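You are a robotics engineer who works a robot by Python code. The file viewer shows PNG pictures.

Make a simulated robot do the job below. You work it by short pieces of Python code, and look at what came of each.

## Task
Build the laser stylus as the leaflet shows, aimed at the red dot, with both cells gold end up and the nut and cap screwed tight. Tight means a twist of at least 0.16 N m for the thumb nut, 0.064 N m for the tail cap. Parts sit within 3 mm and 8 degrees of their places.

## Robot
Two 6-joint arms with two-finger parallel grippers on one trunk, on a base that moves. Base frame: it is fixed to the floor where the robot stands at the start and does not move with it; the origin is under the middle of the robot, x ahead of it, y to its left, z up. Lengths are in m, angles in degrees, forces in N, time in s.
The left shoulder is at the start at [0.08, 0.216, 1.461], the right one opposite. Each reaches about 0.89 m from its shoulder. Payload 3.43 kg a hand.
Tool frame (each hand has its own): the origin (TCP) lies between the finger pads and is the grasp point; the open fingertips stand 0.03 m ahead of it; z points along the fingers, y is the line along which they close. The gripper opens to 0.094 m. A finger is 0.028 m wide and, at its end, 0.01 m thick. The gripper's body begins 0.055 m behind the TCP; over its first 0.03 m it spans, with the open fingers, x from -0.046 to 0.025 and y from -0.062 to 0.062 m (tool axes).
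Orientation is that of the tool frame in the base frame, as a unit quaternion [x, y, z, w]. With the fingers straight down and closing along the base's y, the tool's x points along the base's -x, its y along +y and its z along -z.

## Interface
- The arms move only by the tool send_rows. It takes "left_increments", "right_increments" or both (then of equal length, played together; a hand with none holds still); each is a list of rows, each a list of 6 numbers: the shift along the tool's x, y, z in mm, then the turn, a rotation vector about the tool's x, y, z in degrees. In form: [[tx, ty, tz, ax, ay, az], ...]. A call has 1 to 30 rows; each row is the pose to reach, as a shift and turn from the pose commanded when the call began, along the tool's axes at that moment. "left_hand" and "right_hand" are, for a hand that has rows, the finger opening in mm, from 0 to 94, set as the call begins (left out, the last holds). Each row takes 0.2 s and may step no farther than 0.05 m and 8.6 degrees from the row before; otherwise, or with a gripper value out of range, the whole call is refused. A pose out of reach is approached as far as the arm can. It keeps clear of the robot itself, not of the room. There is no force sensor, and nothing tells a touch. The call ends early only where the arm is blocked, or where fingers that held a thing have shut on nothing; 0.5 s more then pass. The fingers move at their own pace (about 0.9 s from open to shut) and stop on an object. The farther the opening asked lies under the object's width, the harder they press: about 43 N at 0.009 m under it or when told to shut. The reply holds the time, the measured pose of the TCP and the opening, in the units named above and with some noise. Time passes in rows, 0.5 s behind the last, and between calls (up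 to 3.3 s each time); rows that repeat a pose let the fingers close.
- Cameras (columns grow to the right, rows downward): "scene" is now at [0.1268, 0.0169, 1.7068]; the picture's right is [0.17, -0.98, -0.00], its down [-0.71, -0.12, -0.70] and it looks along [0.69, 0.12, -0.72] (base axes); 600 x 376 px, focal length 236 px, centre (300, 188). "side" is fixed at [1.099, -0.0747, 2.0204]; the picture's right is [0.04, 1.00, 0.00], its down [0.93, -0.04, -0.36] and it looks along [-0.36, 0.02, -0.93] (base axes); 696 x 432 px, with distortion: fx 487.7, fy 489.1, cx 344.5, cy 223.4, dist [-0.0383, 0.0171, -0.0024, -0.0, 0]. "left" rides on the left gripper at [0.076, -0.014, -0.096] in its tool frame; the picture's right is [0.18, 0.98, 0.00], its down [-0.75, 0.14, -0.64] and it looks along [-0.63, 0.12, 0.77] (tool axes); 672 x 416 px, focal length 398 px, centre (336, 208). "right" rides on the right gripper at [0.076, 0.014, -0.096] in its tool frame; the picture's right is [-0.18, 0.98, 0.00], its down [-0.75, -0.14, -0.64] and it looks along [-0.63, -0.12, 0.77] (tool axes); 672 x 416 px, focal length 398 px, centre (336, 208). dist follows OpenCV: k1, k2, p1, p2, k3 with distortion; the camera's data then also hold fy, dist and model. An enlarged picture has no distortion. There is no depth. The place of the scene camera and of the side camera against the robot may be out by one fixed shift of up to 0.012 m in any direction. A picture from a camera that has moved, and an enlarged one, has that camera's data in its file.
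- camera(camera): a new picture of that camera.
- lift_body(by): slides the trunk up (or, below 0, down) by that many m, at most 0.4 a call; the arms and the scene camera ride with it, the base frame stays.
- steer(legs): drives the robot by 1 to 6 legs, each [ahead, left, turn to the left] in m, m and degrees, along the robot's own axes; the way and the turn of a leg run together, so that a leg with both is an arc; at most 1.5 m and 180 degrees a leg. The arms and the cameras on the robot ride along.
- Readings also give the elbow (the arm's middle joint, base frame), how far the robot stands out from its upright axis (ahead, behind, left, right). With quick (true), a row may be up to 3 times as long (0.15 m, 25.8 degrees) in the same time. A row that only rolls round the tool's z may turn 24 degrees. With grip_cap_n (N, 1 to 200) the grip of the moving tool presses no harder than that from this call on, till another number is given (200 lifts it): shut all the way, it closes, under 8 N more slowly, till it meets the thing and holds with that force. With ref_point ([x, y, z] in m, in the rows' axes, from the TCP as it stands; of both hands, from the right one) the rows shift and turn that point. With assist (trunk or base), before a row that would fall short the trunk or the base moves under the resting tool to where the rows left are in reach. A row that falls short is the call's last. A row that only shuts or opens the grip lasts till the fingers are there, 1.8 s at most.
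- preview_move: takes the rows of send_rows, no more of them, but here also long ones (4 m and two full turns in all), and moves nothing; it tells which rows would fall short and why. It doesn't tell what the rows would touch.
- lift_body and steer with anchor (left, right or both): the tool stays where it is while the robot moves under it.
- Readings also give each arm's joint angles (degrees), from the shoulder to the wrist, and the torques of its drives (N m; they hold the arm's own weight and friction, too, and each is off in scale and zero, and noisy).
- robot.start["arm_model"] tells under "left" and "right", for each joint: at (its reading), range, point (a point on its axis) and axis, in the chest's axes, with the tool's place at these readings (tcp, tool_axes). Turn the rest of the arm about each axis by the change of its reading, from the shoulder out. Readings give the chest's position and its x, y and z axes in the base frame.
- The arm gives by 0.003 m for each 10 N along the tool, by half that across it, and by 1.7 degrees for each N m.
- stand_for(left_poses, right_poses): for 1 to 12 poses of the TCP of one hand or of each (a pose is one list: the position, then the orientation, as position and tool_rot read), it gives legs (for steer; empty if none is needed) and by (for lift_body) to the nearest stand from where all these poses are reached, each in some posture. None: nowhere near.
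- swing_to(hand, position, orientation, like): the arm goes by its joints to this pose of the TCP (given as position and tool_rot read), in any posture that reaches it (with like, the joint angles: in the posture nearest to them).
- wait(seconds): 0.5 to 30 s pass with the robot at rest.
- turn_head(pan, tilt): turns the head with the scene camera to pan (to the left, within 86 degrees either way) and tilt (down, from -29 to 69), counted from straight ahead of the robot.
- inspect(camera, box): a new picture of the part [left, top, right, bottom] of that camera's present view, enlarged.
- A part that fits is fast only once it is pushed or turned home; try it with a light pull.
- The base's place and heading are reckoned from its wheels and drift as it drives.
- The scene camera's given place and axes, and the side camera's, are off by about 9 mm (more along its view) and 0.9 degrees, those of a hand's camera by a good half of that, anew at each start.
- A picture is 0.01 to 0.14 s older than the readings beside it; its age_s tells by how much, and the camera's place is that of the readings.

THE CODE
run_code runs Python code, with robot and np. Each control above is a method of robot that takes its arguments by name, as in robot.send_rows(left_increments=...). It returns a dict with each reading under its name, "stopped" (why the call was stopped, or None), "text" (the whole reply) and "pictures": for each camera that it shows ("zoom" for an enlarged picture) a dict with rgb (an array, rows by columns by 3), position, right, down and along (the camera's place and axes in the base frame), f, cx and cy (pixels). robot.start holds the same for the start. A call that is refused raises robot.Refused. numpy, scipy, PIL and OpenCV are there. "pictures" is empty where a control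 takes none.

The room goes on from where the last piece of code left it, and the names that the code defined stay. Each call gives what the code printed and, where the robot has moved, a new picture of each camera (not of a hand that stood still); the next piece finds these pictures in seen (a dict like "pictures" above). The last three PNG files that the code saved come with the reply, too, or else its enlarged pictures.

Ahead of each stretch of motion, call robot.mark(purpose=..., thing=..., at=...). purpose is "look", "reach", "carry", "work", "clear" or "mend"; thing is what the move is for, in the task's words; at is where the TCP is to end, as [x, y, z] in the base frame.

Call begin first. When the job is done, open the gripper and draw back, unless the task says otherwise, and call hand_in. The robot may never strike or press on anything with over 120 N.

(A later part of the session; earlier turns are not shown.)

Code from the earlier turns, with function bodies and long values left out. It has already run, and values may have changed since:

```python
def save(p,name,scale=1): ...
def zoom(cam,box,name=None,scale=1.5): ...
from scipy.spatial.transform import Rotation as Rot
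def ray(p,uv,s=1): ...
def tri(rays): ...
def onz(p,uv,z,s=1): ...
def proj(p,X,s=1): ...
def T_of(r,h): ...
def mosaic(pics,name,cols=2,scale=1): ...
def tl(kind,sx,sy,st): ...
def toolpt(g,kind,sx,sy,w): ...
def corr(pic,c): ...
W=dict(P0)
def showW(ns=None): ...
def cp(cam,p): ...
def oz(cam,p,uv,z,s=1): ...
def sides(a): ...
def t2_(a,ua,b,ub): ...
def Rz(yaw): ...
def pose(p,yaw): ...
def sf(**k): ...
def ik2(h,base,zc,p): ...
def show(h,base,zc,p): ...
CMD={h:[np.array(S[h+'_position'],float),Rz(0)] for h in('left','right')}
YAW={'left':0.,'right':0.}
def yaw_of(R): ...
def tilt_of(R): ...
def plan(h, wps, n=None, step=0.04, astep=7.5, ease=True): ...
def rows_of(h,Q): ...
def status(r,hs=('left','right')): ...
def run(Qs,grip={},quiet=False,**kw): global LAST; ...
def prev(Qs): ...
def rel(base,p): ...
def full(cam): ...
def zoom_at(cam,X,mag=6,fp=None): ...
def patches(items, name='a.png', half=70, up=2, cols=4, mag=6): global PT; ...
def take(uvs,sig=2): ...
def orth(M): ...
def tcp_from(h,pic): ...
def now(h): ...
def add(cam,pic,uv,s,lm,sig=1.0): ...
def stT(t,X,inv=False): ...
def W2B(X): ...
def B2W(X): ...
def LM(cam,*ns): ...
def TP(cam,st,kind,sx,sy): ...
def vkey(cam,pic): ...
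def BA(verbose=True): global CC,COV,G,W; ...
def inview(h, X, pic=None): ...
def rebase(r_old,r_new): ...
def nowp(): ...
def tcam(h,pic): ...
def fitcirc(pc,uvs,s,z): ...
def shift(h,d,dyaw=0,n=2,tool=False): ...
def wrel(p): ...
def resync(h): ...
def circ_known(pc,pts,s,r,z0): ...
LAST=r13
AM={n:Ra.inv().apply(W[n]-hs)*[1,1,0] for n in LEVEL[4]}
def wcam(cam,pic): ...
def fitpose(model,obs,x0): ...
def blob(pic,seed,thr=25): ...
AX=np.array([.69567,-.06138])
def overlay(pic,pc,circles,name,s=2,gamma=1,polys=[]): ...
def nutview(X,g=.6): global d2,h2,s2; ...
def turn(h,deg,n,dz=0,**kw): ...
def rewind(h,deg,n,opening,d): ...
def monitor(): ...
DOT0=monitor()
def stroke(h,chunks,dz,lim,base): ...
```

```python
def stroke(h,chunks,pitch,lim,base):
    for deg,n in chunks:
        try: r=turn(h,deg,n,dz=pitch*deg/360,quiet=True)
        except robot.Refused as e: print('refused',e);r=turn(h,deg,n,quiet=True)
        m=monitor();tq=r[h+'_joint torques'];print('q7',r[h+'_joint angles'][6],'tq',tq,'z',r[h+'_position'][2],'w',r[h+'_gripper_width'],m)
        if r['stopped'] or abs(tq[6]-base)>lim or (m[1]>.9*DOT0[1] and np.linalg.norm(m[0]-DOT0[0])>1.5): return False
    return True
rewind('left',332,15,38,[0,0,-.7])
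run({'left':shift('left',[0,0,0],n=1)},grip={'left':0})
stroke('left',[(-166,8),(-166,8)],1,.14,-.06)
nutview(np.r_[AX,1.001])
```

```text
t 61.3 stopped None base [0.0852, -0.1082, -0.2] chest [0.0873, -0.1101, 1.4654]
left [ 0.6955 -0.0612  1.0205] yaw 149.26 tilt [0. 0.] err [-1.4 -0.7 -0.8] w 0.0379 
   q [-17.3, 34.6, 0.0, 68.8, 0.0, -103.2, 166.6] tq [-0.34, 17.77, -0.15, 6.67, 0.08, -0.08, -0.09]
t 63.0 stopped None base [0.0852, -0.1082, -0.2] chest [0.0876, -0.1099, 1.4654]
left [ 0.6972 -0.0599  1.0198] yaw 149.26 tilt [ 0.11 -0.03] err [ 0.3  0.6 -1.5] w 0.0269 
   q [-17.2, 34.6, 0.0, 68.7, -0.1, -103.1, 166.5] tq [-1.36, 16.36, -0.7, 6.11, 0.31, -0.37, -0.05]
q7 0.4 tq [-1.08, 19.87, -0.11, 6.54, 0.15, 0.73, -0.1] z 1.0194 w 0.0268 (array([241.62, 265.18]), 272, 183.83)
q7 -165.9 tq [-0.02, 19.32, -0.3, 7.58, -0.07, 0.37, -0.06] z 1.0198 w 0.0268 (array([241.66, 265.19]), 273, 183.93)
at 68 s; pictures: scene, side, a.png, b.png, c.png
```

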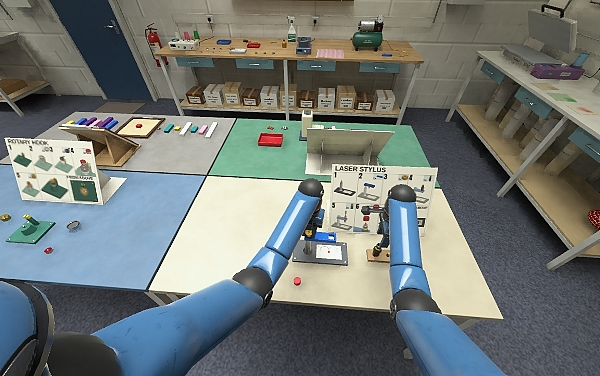

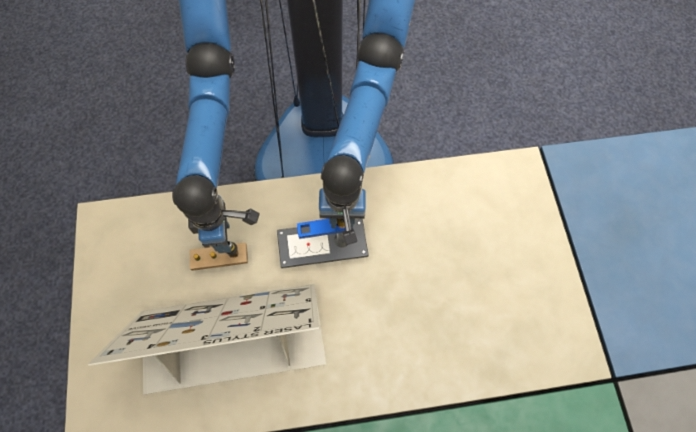

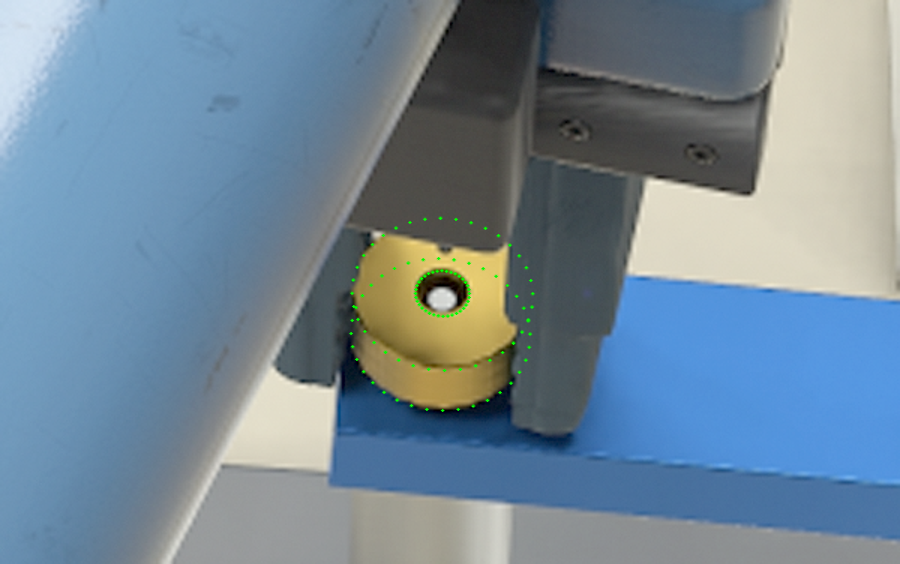

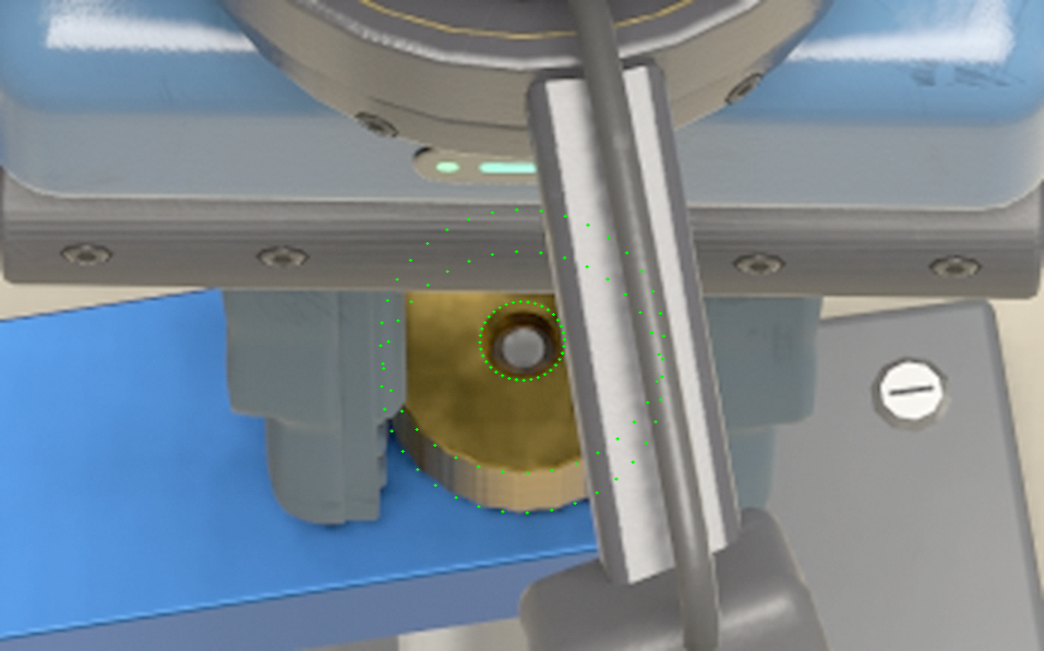

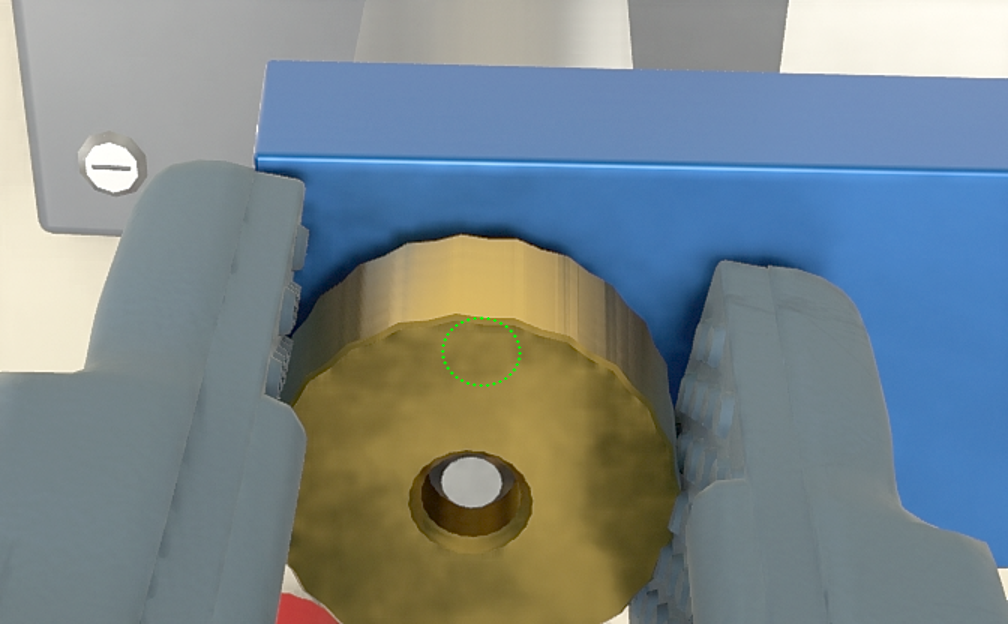

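```python
rewind('left',332,15,38,[-.3,.8,-.3])
run({'left':shift('left',[0,0,0],n=1)},grip={'left':0})
ha=zoom('left',[230,70,430,194])
stroke('left',[(-110,6),(-111,6),(-111,6)],1,.14,-.06)
nutview(np.r_[AX,1.000]);mosaic([ha,h2],'c.png')
```

```text
t 72.4 stopped None base [0.0852, -0.1082, -0.2] chest [0.0871, -0.111, 1.4668]
left [ 0.6953 -0.061   1.0189] yaw 148.90 tilt [0.06 0.22] err [-1.3 -1.3 -1.2] w 0.0376 
   q [-17.2, 34.5, 0.0, 68.6, -0.3, -103.1, 166.2] tq [-0.46, 18.33, -0.13, 6.97, 0.02, -0.08, -0.09]
t 74.3 stopped None base [0.0852, -0.1082, -0.2] chest [0.0871, -0.1111, 1.4668]
left [ 0.696  -0.0599  1.0187] yaw 148.93 tilt [-0.08  0.14] err [-0.6 -0.2 -1.4] w 0.0267 
   q [-17.2, 34.7, 0.0, 68.4, -0.2, -103.2, 166.3] tq [0.91, 19.16, -0.41, 7.38, -0.49, -0.15, -0.15]
q7 56.0 tq [1.37, 19.03, -0.25, 7.72, -0.45, -0.06, 0.03] z 1.0185 w 0.0267 (array([241.66, 265.19]), 273, 183.78)
q7 -54.9 tq [0.42, 18.0, -0.14, 6.34, -0.18, -0.57, -0.09] z 1.0184 w 0.0267 (array([241.66, 265.2 ]), 273, 183.02)
q7 -165.6 tq [-1.47, 16.39, -0.37, 6.49, 0.1, -0.25, -0.12] z 1.0181 w 0.0267 (array([241.66, 265.19]), 273, 181.37)
at 80 s; pictures: scene, side, a.png, b.png, c.png
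```

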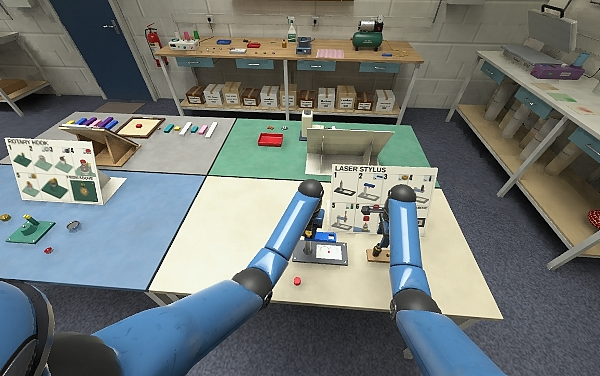

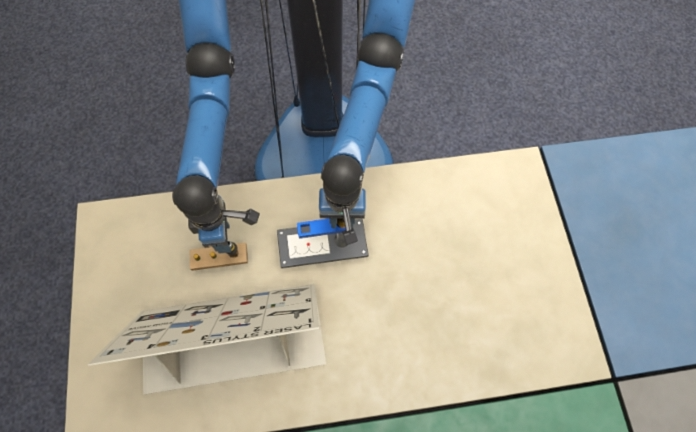

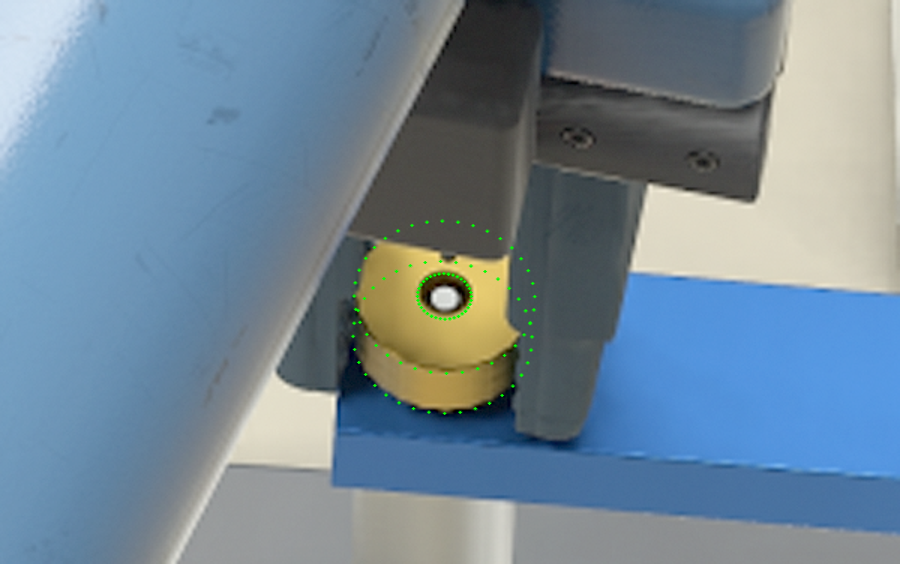

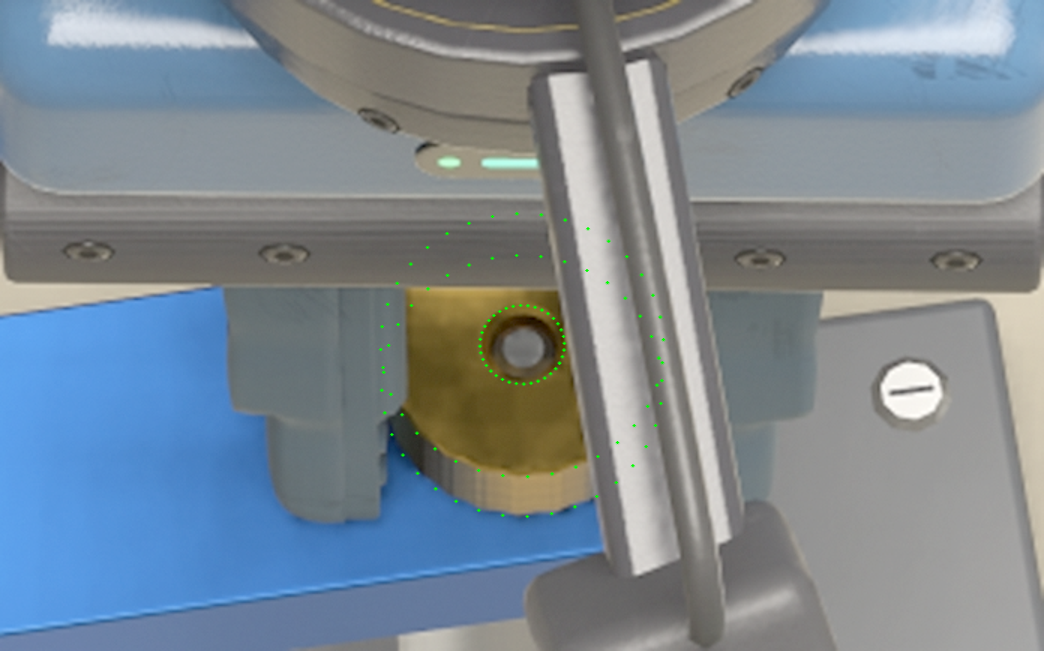

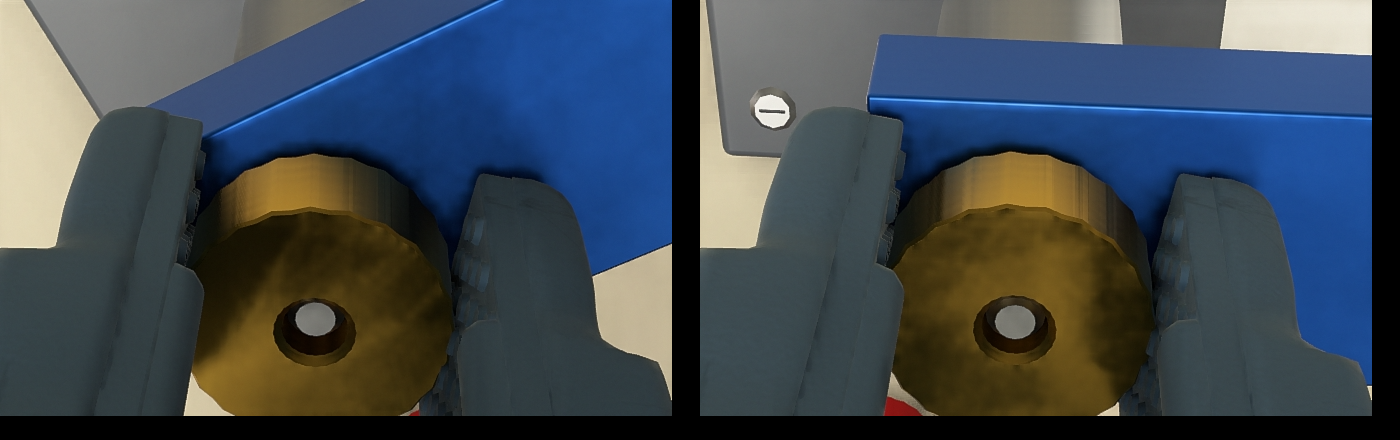

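```python
rewind('left',332,15,38,[.1,-.3,-.2])
run({'left':shift('left',[0,0,0],n=1)},grip={'left':0})
ha=zoom('left',[230,70,430,194])
stroke('left',[(-140,7),(-80,5),(-56,4),(-56,4)],1,.16,-.06)
nutview(np.r_[AX,.9995]);mosaic([ha,h2],'c.png')
```

```text
t 84.4 stopped None base [0.0852, -0.1082, -0.2] chest [0.0869, -0.1114, 1.4647]
left [ 0.6961 -0.0602  1.0184] yaw 149.15 tilt [0.12 0.44] err [-0.6 -0.2 -0.6] w 0.0379 
   q [-17.4, 34.7, 0.0, 68.2, -0.4, -102.9, 166.5] tq [-0.24, 18.61, -0.21, 6.36, 0.05, 0.09, -0.1]
t 86.1 stopped None base [0.0852, -0.1082, -0.2] chest [0.0877, -0.1113, 1.4647]
left [ 0.6963 -0.0597  1.0183] yaw 149.04 tilt [0.09 0.33] err [-0.4  0.3 -0.7] w 0.0268 
   q [-17.3, 34.7, 0.0, 68.3, -0.3, -103.0, 166.4] tq [-0.84, 17.75, -0.23, 7.18, 0.36, -0.14, -0.03]
q7 26.2 tq [-0.61, 16.78, -0.09, 6.4, 0.37, -0.34, -0.08] z 1.0174 w 0.0269 (array([241.69, 265.2 ]), 274, 180.02)
q7 -53.4 tq [-2.68, 17.42, -0.2, 6.21, 0.74, -0.09, -0.2] z 1.0179 w 0.0275 (array([241.69, 265.2 ]), 274, 179.92)
q7 -109.4 tq [-0.6, 19.53, -0.08, 7.15, 0.0, 0.17, -0.21] z 1.0179 w 0.0268 (array([241.66, 265.19]), 273, 180.02)
q7 -165.3 tq [0.47, 16.79, -0.19, 6.48, -0.18, -0.27, -0.32] z 1.0187 w 0.0267 (array([241.66, 265.19]), 273, 180.06)
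at 92 s; pictures: scene, side, a.png, b.png, c.png
```

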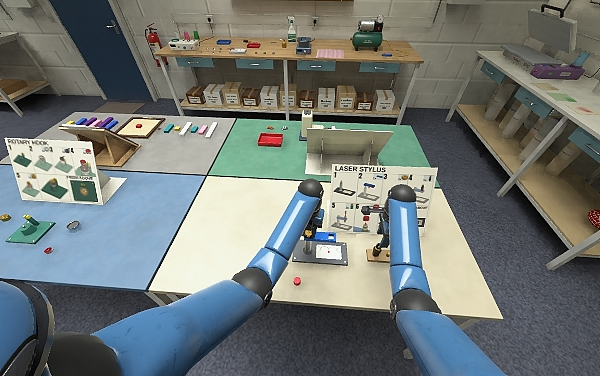

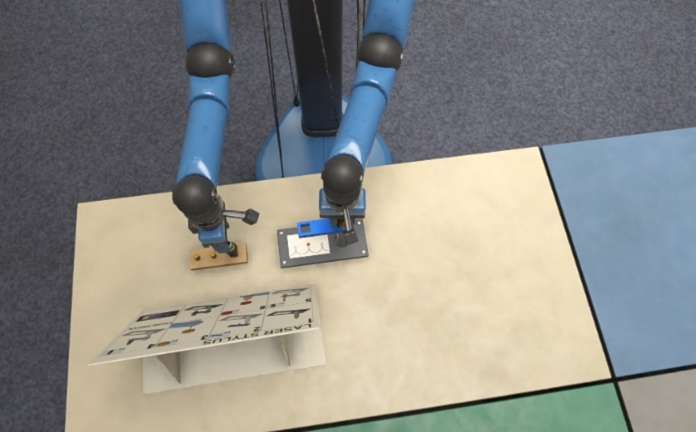

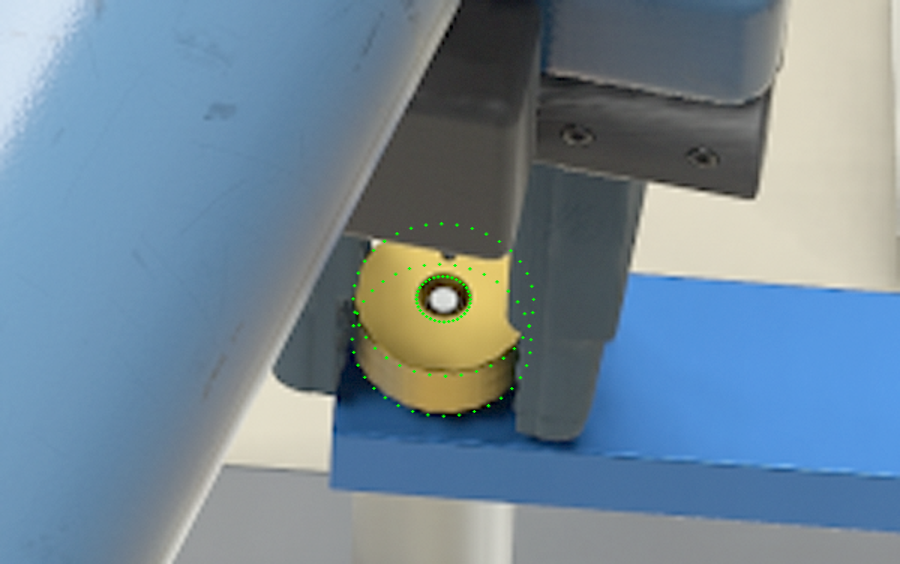

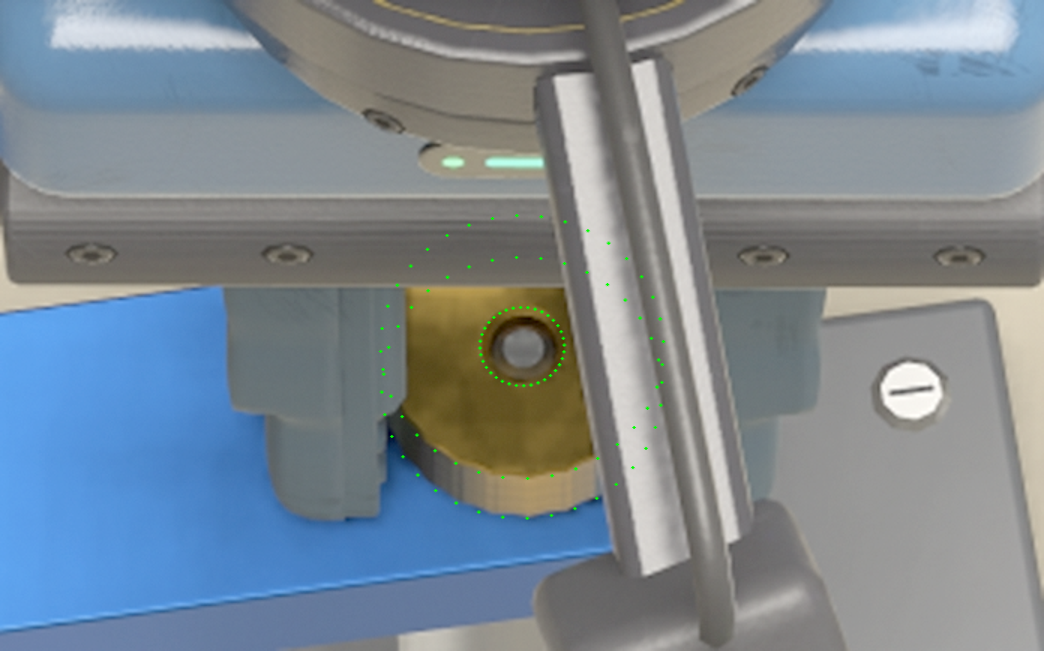

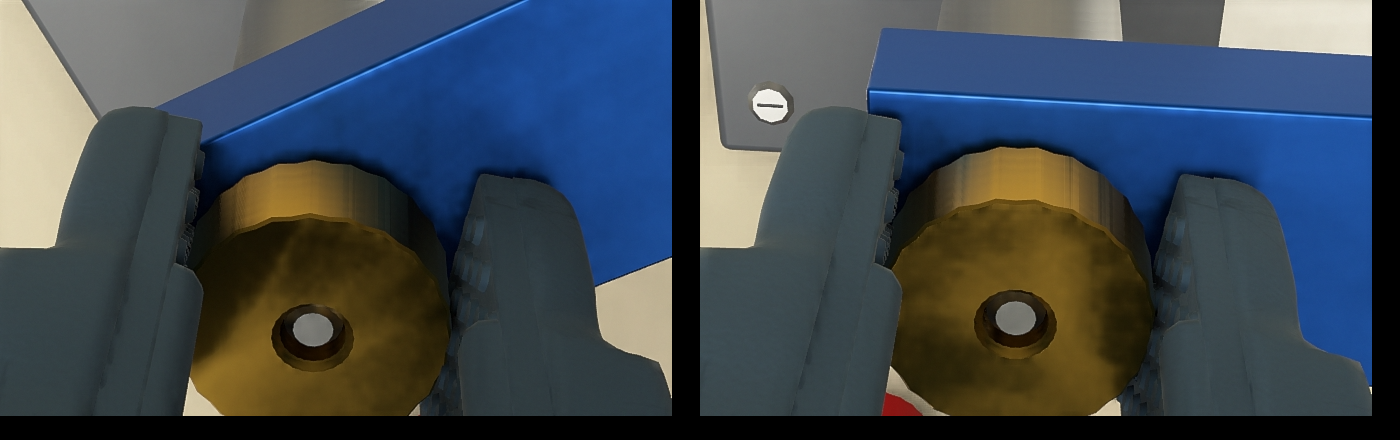

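```python
rewind('left',62,4,38,[0,0,.5])
run({'left':shift('left',[0,0,0],n=1)},grip={'left':0},grip_cap_n=28)
ha=zoom('left',[230,70,430,194])
stroke('left',[(-22,3)],0,.6,-.06);hb_=zoom('left',[230,70,430,194]);print(YAW['left'],yaw_of(now('left')[1]),yaw_of(T_of(LAST,'left')[1]))
mosaic([ha,hb_],'c.png')
s1=zoom_at('scene',W['stud']+[0,-.03,.0],7);save(s1,'a.png',2)
d1=zoom_at('side',W['stud']+[0,-.04,.03],8);save(d1,'b.png',2)
```

```text
t 94.5 stopped None base [0.0852, -0.1082, -0.2] chest [0.0862, -0.1114, 1.4656]
left [ 0.6957 -0.0594  1.0184] yaw -120.67 tilt [0.1  0.06] err [-1.   0.6 -0.1] w 0.0377 
   q [-17.1, 34.5, 0.0, 68.6, 0.0, -102.9, -103.5] tq [-0.56, 18.29, -0.19, 6.38, -0.03, 0.01, -0.02]
t 95.9 stopped None base [0.0852, -0.1082, -0.2] chest [0.0859, -0.1109, 1.4655]
left [ 0.6954 -0.0592  1.018 ] yaw -121.02 tilt [0.2  0.11] err [-1.3  0.8 -0.5] w 0.0263 
   q [-17.1, 34.5, 0.0, 68.4, -0.1, -102.9, -103.8] tq [-0.69, 17.66, -0.45, 6.77, 0.06, 0.15, -0.06]
q7 -125.7 tq [-0.63, 17.86, -0.35, 6.88, 0.09, 0.24, -0.17] z 1.0189 w 0.027 (array([241.66, 265.19]), 273, 179.97)
-143.0 -142.96685893352105 -142.91275275415035
at 97 s; pictures: scene, left, side, c.png, a.png, b.png
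```

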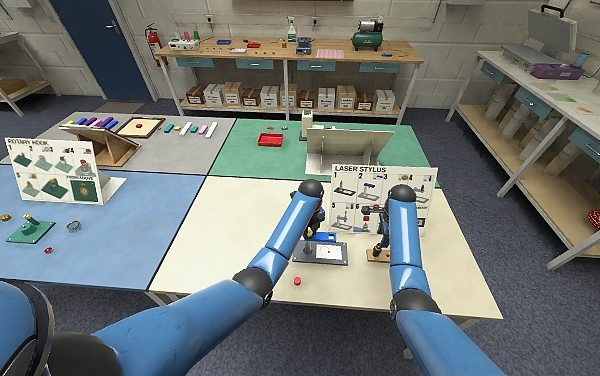

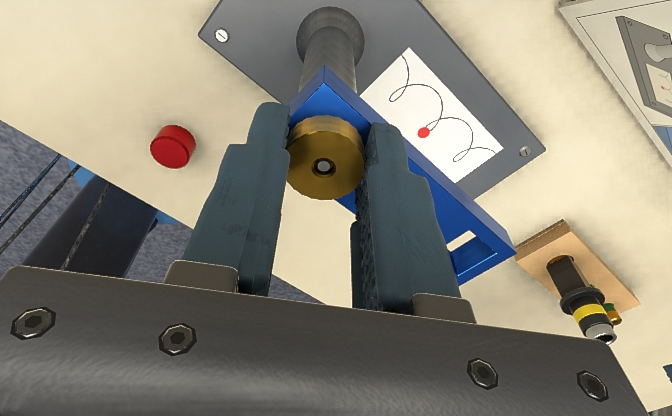

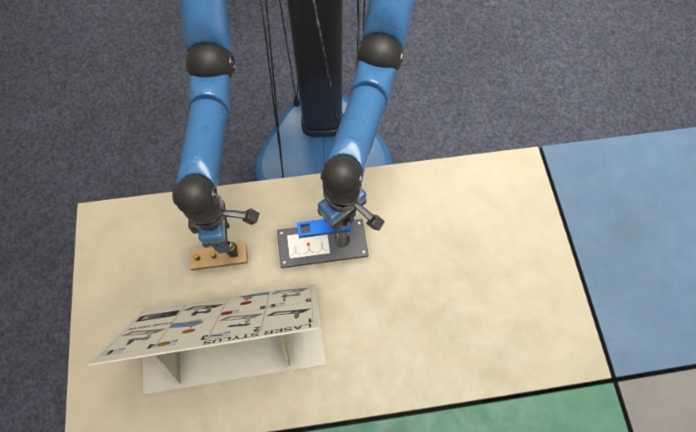

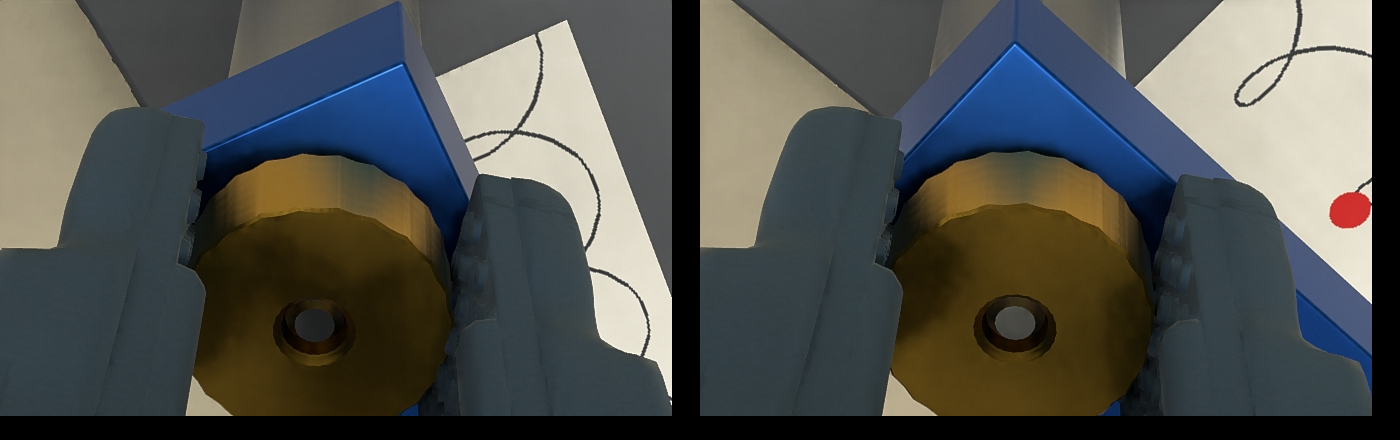

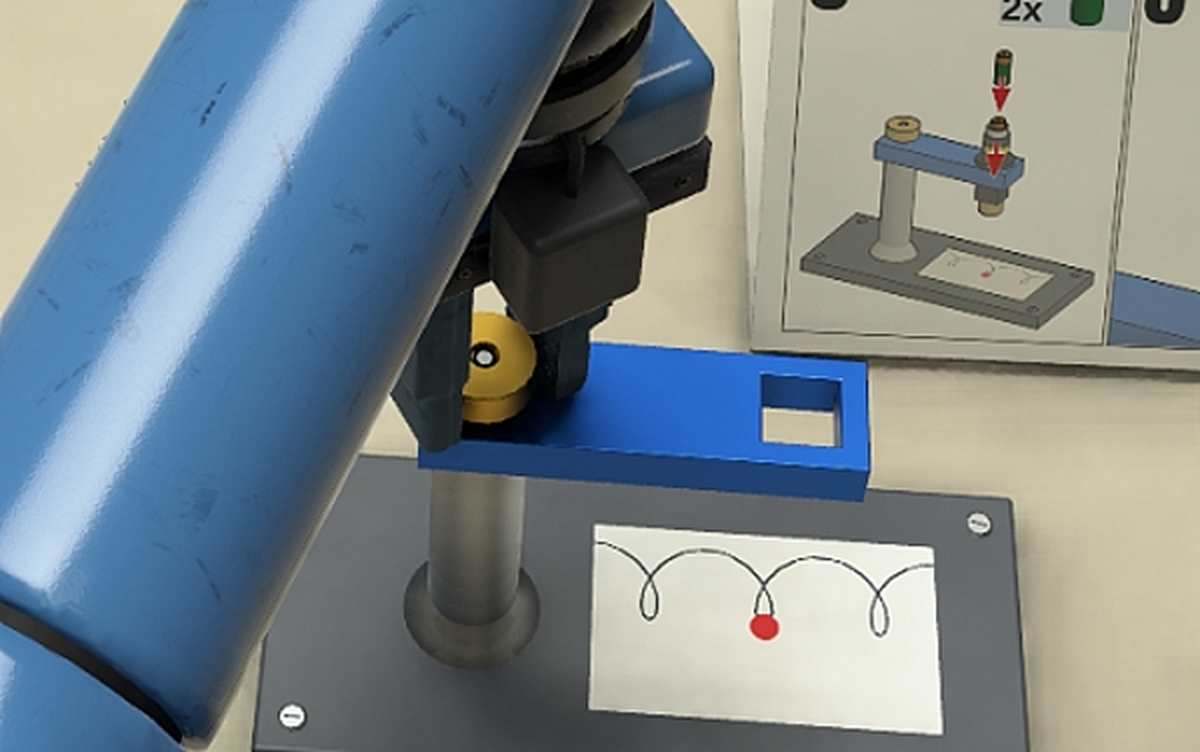

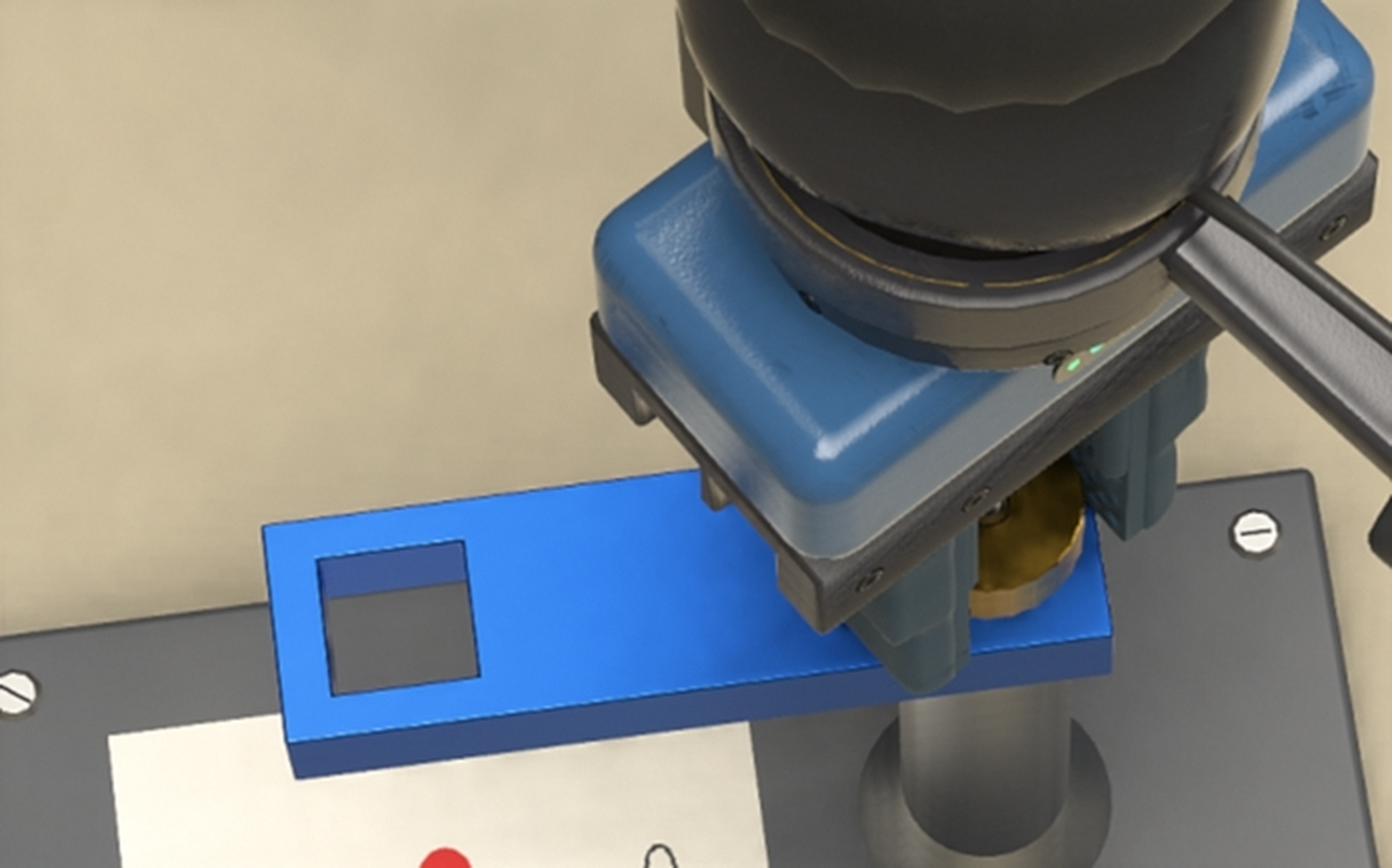

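```python
stroke('left',[(-11,2)],0,.6,-.06);hc_=zoom('left',[230,70,430,194]);print(YAW['left'],yaw_of(now('left')[1]),yaw_of(T_of(LAST,'left')[1]))
xa=fitpose(AM,[(wcam('scene',s1),2,dict(aFL=(868,362),aFR=(871,470),H2=(762,372),H3=(843,378),H4=(843,448),H1=(762,441))),
 (wcam('side',d1),2,dict(aNL=(1113,635),aFR=(261,526),aFL=(286,743),H1=(465,539),H2=(481,677),H3=(331,697),H4=(316,559)))],[.696,-.061,1.0,-84,0,0])
BH=xa[:3]+Rot.from_euler('ZYX',xa[3:],degrees=True).apply([.085,0,0]);print(BH,W['dot'])
mosaic([hb_,hc_],'c.png')
```

```text
q7 -136.1 tq [-0.77, 18.06, -0.11, 6.69, 0.06, 0.12, -0.33] z 1.0189 w 0.0266 (array([241.66, 265.19]), 273, 179.97)
-154.0 -153.37574879570627 -153.40093385068576
fit [ 0.6963 -0.0612  0.9859] [-84.54   1.02   1.05] rms 1.2
[ 0.70440733 -0.145756    0.98438628] [ 0.70425132 -0.1459869   0.87164898]
at 98 s; pictures: scene, left, side, c.png
```

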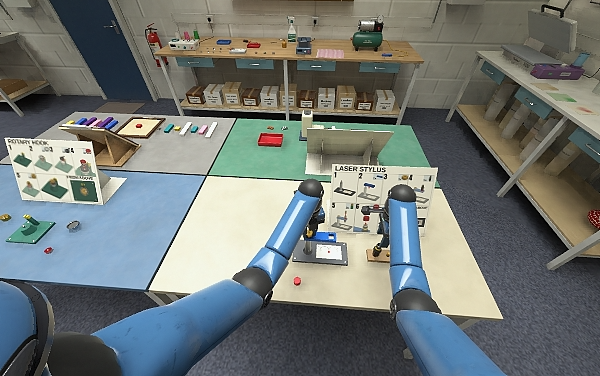

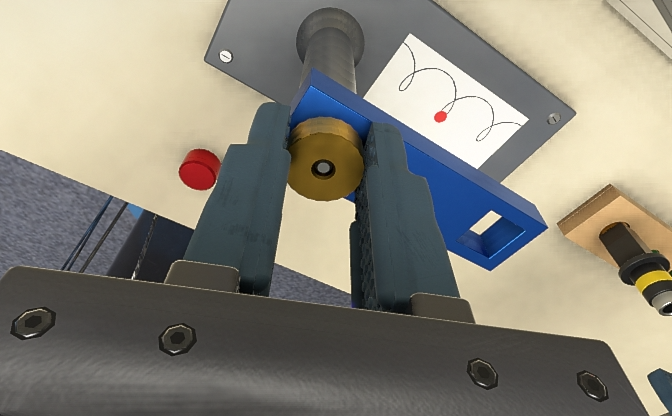

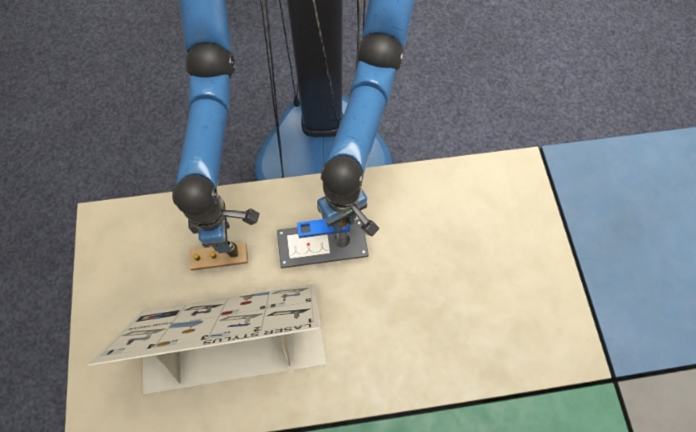

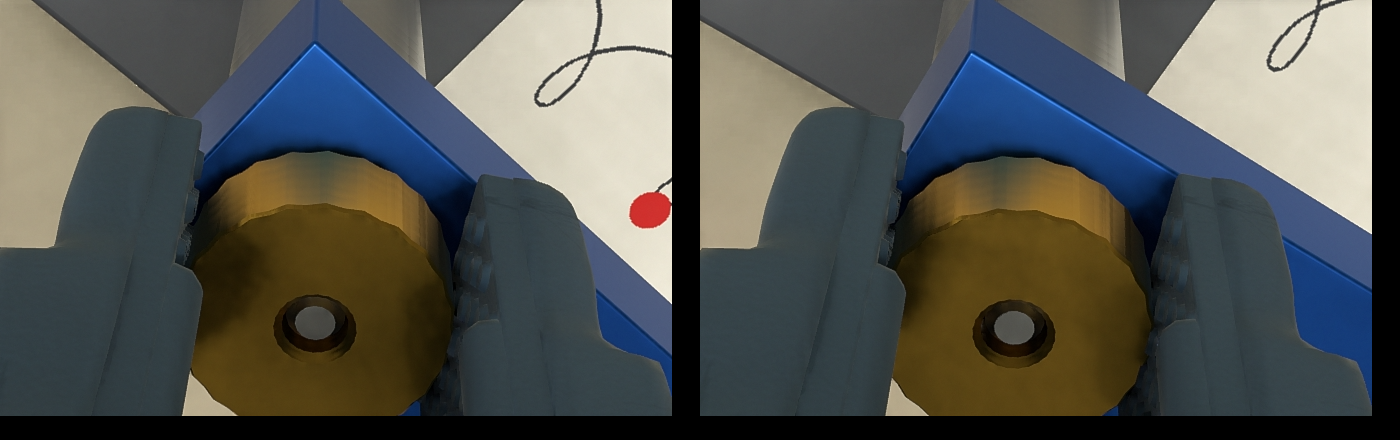

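```python
nowp()
hb1=zoom('right',[220,10,450,152]);B=W['barrel']
def barrel_model(B,up=1):
    B=np.array(B);c=lambda d,r:(B-[0,0,up*d],r)
    return [c(0,.0087),c(0,.00675),c(.007,.0102),c(.027,.0102),c(.027,.016),c(.030,.016)]
overlay(hb1,wcam('right',hb1),barrel_model(B),'a.png',2,.6)
s2=zoom_at('scene',B-[0,0,.035],16);overlay(s2,wcam('scene',s2),barrel_model(B),'b.png',2,.6)
hl_=zoom('left',[520,190,672,330]);overlay(hl_,wcam('left',hl_),barrel_model(B),'c.png',2,.6)
```

```text
left cam-tcp [ 0.6968 -0.0589  1.0182] yaw -153.38 [0.13 0.08] err [ 0.1  1.1 -0.3]
right cam-tcp [ 0.7225 -0.3289  1.0151] yaw -84.26 [-0.12  0.03] err [-0.5 -0.1  0.1]
at 98 s; pictures: a.png, b.png, c.png
```

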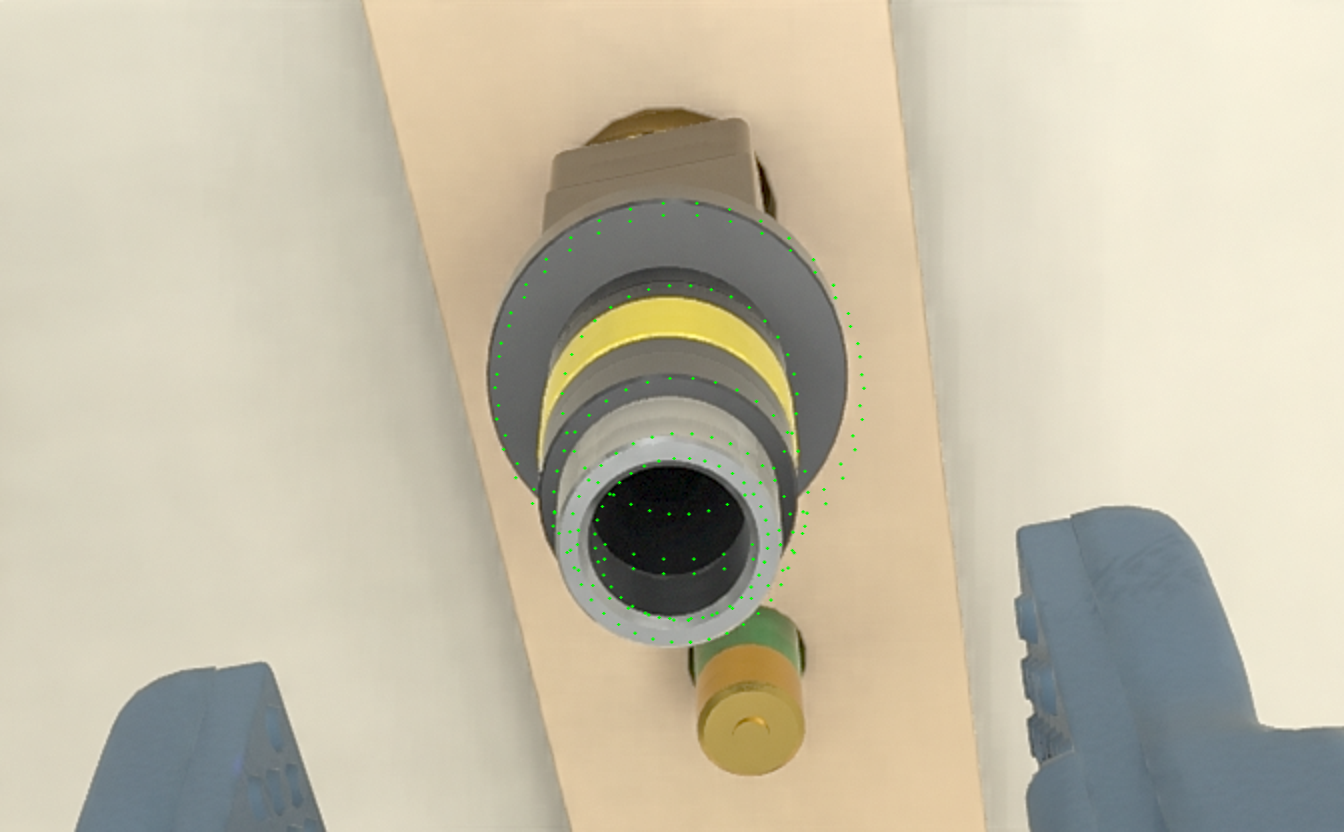

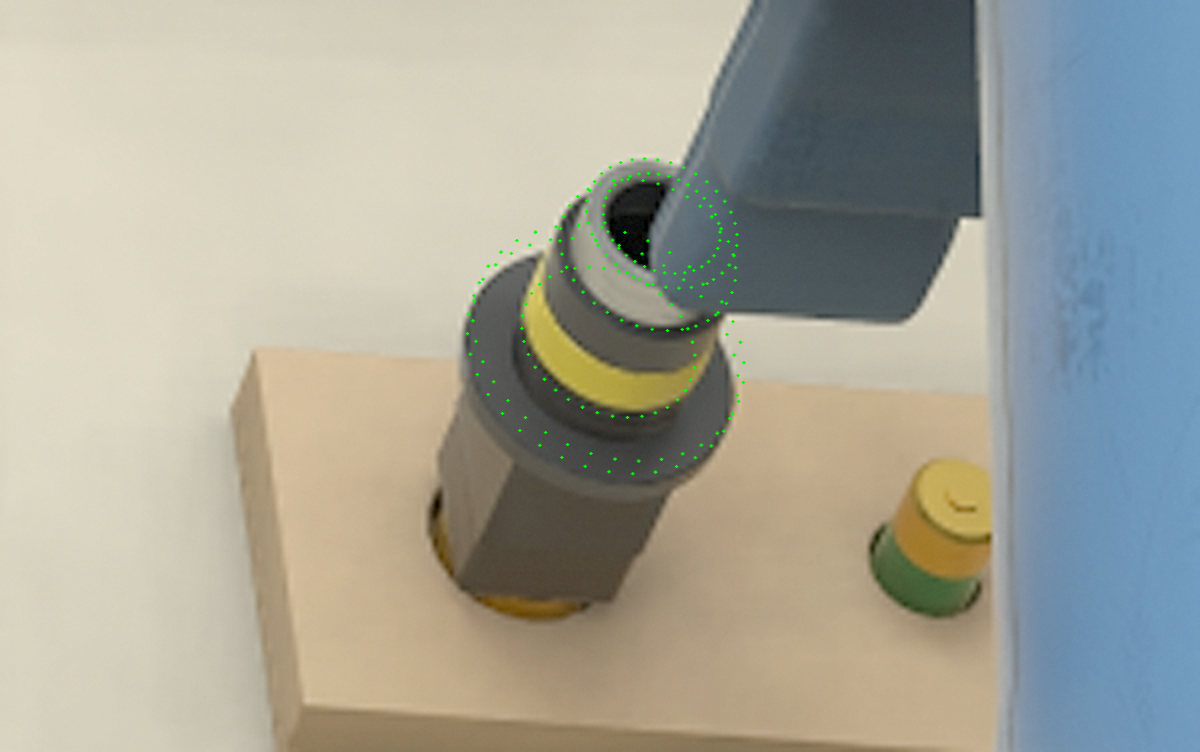

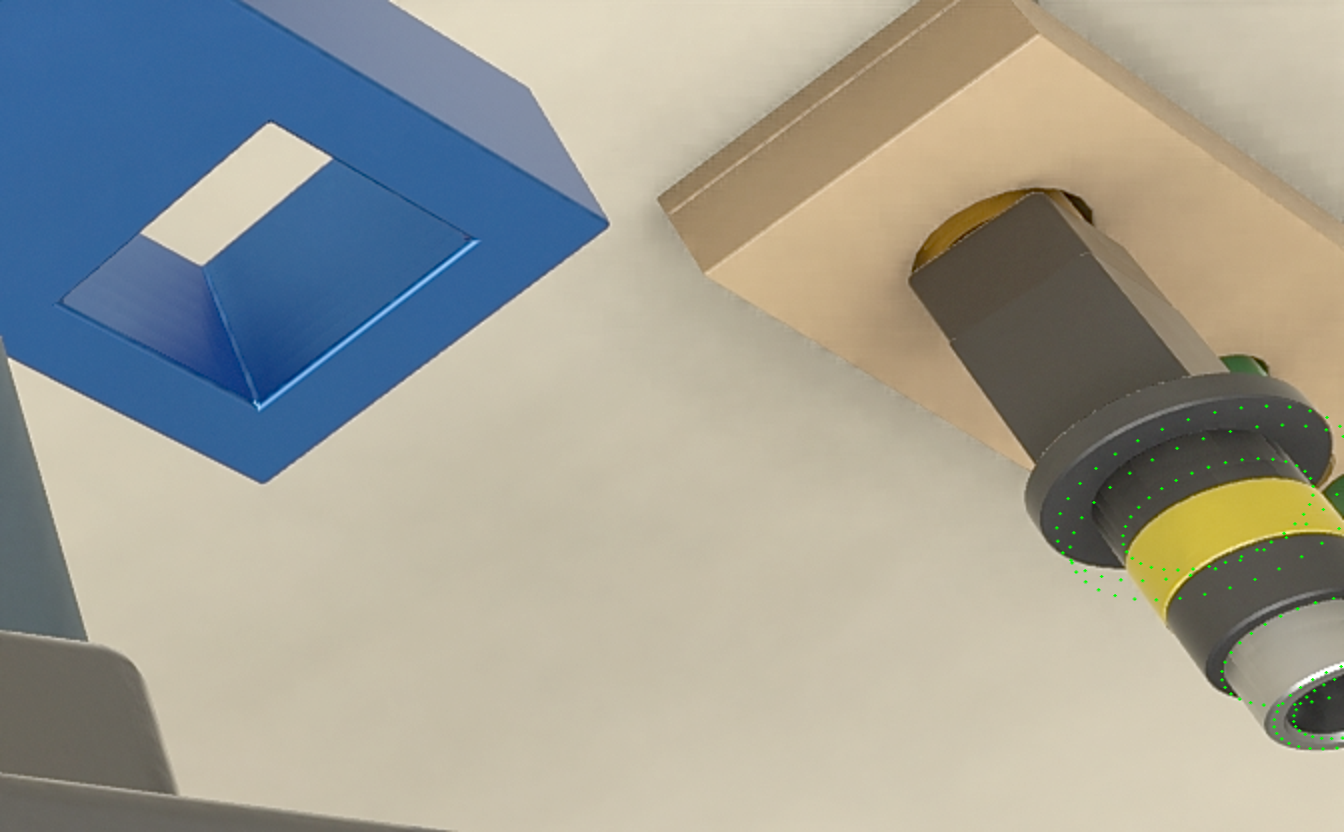

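```python
pc=wcam('right',hb1)
for a,b,z in(((560,152),(740,117),.876),((553,191),(750,153),.886)):
    d=onz(pc,b,z,2)-onz(pc,a,z,2);print(np.degrees(np.arctan2(d[1],d[0])),np.linalg.norm(d))
bt=onz(cp('right',hb1),(669,541),W2B(B)[2],2);print(bt,W2B(B))
robot.mark(purpose='clear',thing='thumb nut',at=[0.66,0.16,1.05])
run({'left':shift('left',[0,0,0],n=1)},grip={'left':50},grip_cap_n=200,quiet=True)
pl=CMD['left'][0];yl=YAW['left'];y=YAW['right']
QL=plan('left',[[pl[0],pl[1]+.004,1.045,yl],[.68,.16,1.055,yl]],n=10)
tg=(bt+W2B(B))/2+[.0005,0,0]
QR=plan('right',[[tg[0],tg[1],.9525,y]],n=10)
pv=robot.preview_move(left_increments=rows_of('left',QL),right_increments=rows_of('right',QR))['text'];print(pv)
if 'every row' in pv:
    robot.mark(purpose='reach',thing='laser barrel (left hand draws back)',at=[float(tg[0]),float(tg[1]),.9525])
    run({'left':QL,'right':QR});nowp()
    hb2=zoom('right',[220,60,470,260]);overlay(hb2,wcam('right',hb2),barrel_model(B)[:3],'a.png',2,.6)
```

```text
5.608978872079419 0.018219956630660568
5.625764460754887 0.01930939449804983
[ 0.72202621 -0.3287118   0.94921307] [ 0.72299537 -0.3288092   0.94921307]
every row is in reach
t 101.8 stopped None base [0.0852, -0.1082, -0.2] chest [0.0863, -0.1111, 1.4655]
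left [0.6765 0.1593 1.0532] yaw -153.87 tilt [0.06 0.25] err [-3.5 -0.7 -1.8] w 0.0505 
   q [6.2, 28.6, 0.0, 84.8, -0.1, -113.3, -160.0] tq [-1.27, 16.52, -0.26, 6.7, -0.06, 0.0, -0.04]
right [ 0.7221 -0.3299  0.9511] yaw -84.25 tilt [-0.17  0.15] err [-0.9 -1.1 -1.4] w 0.0463 
   q [0.2, 35.1, 0.0, 55.4, 0.1, -90.6, 83.9] tq [-1.2, 19.25, 1.12, 7.71, -0.11, -0.37, -0.13]
left cam-tcp [0.6771 0.1594 1.0537] yaw -153.84 [0.13 0.02] err [-2.9 -0.6 -1.3]
right cam-tcp [ 0.7218 -0.33    0.9513] yaw -84.25 [-0.11  0.1 ] err [-1.2 -1.2 -1.2]
at 102 s; pictures: scene, right, left, side, a.png
```

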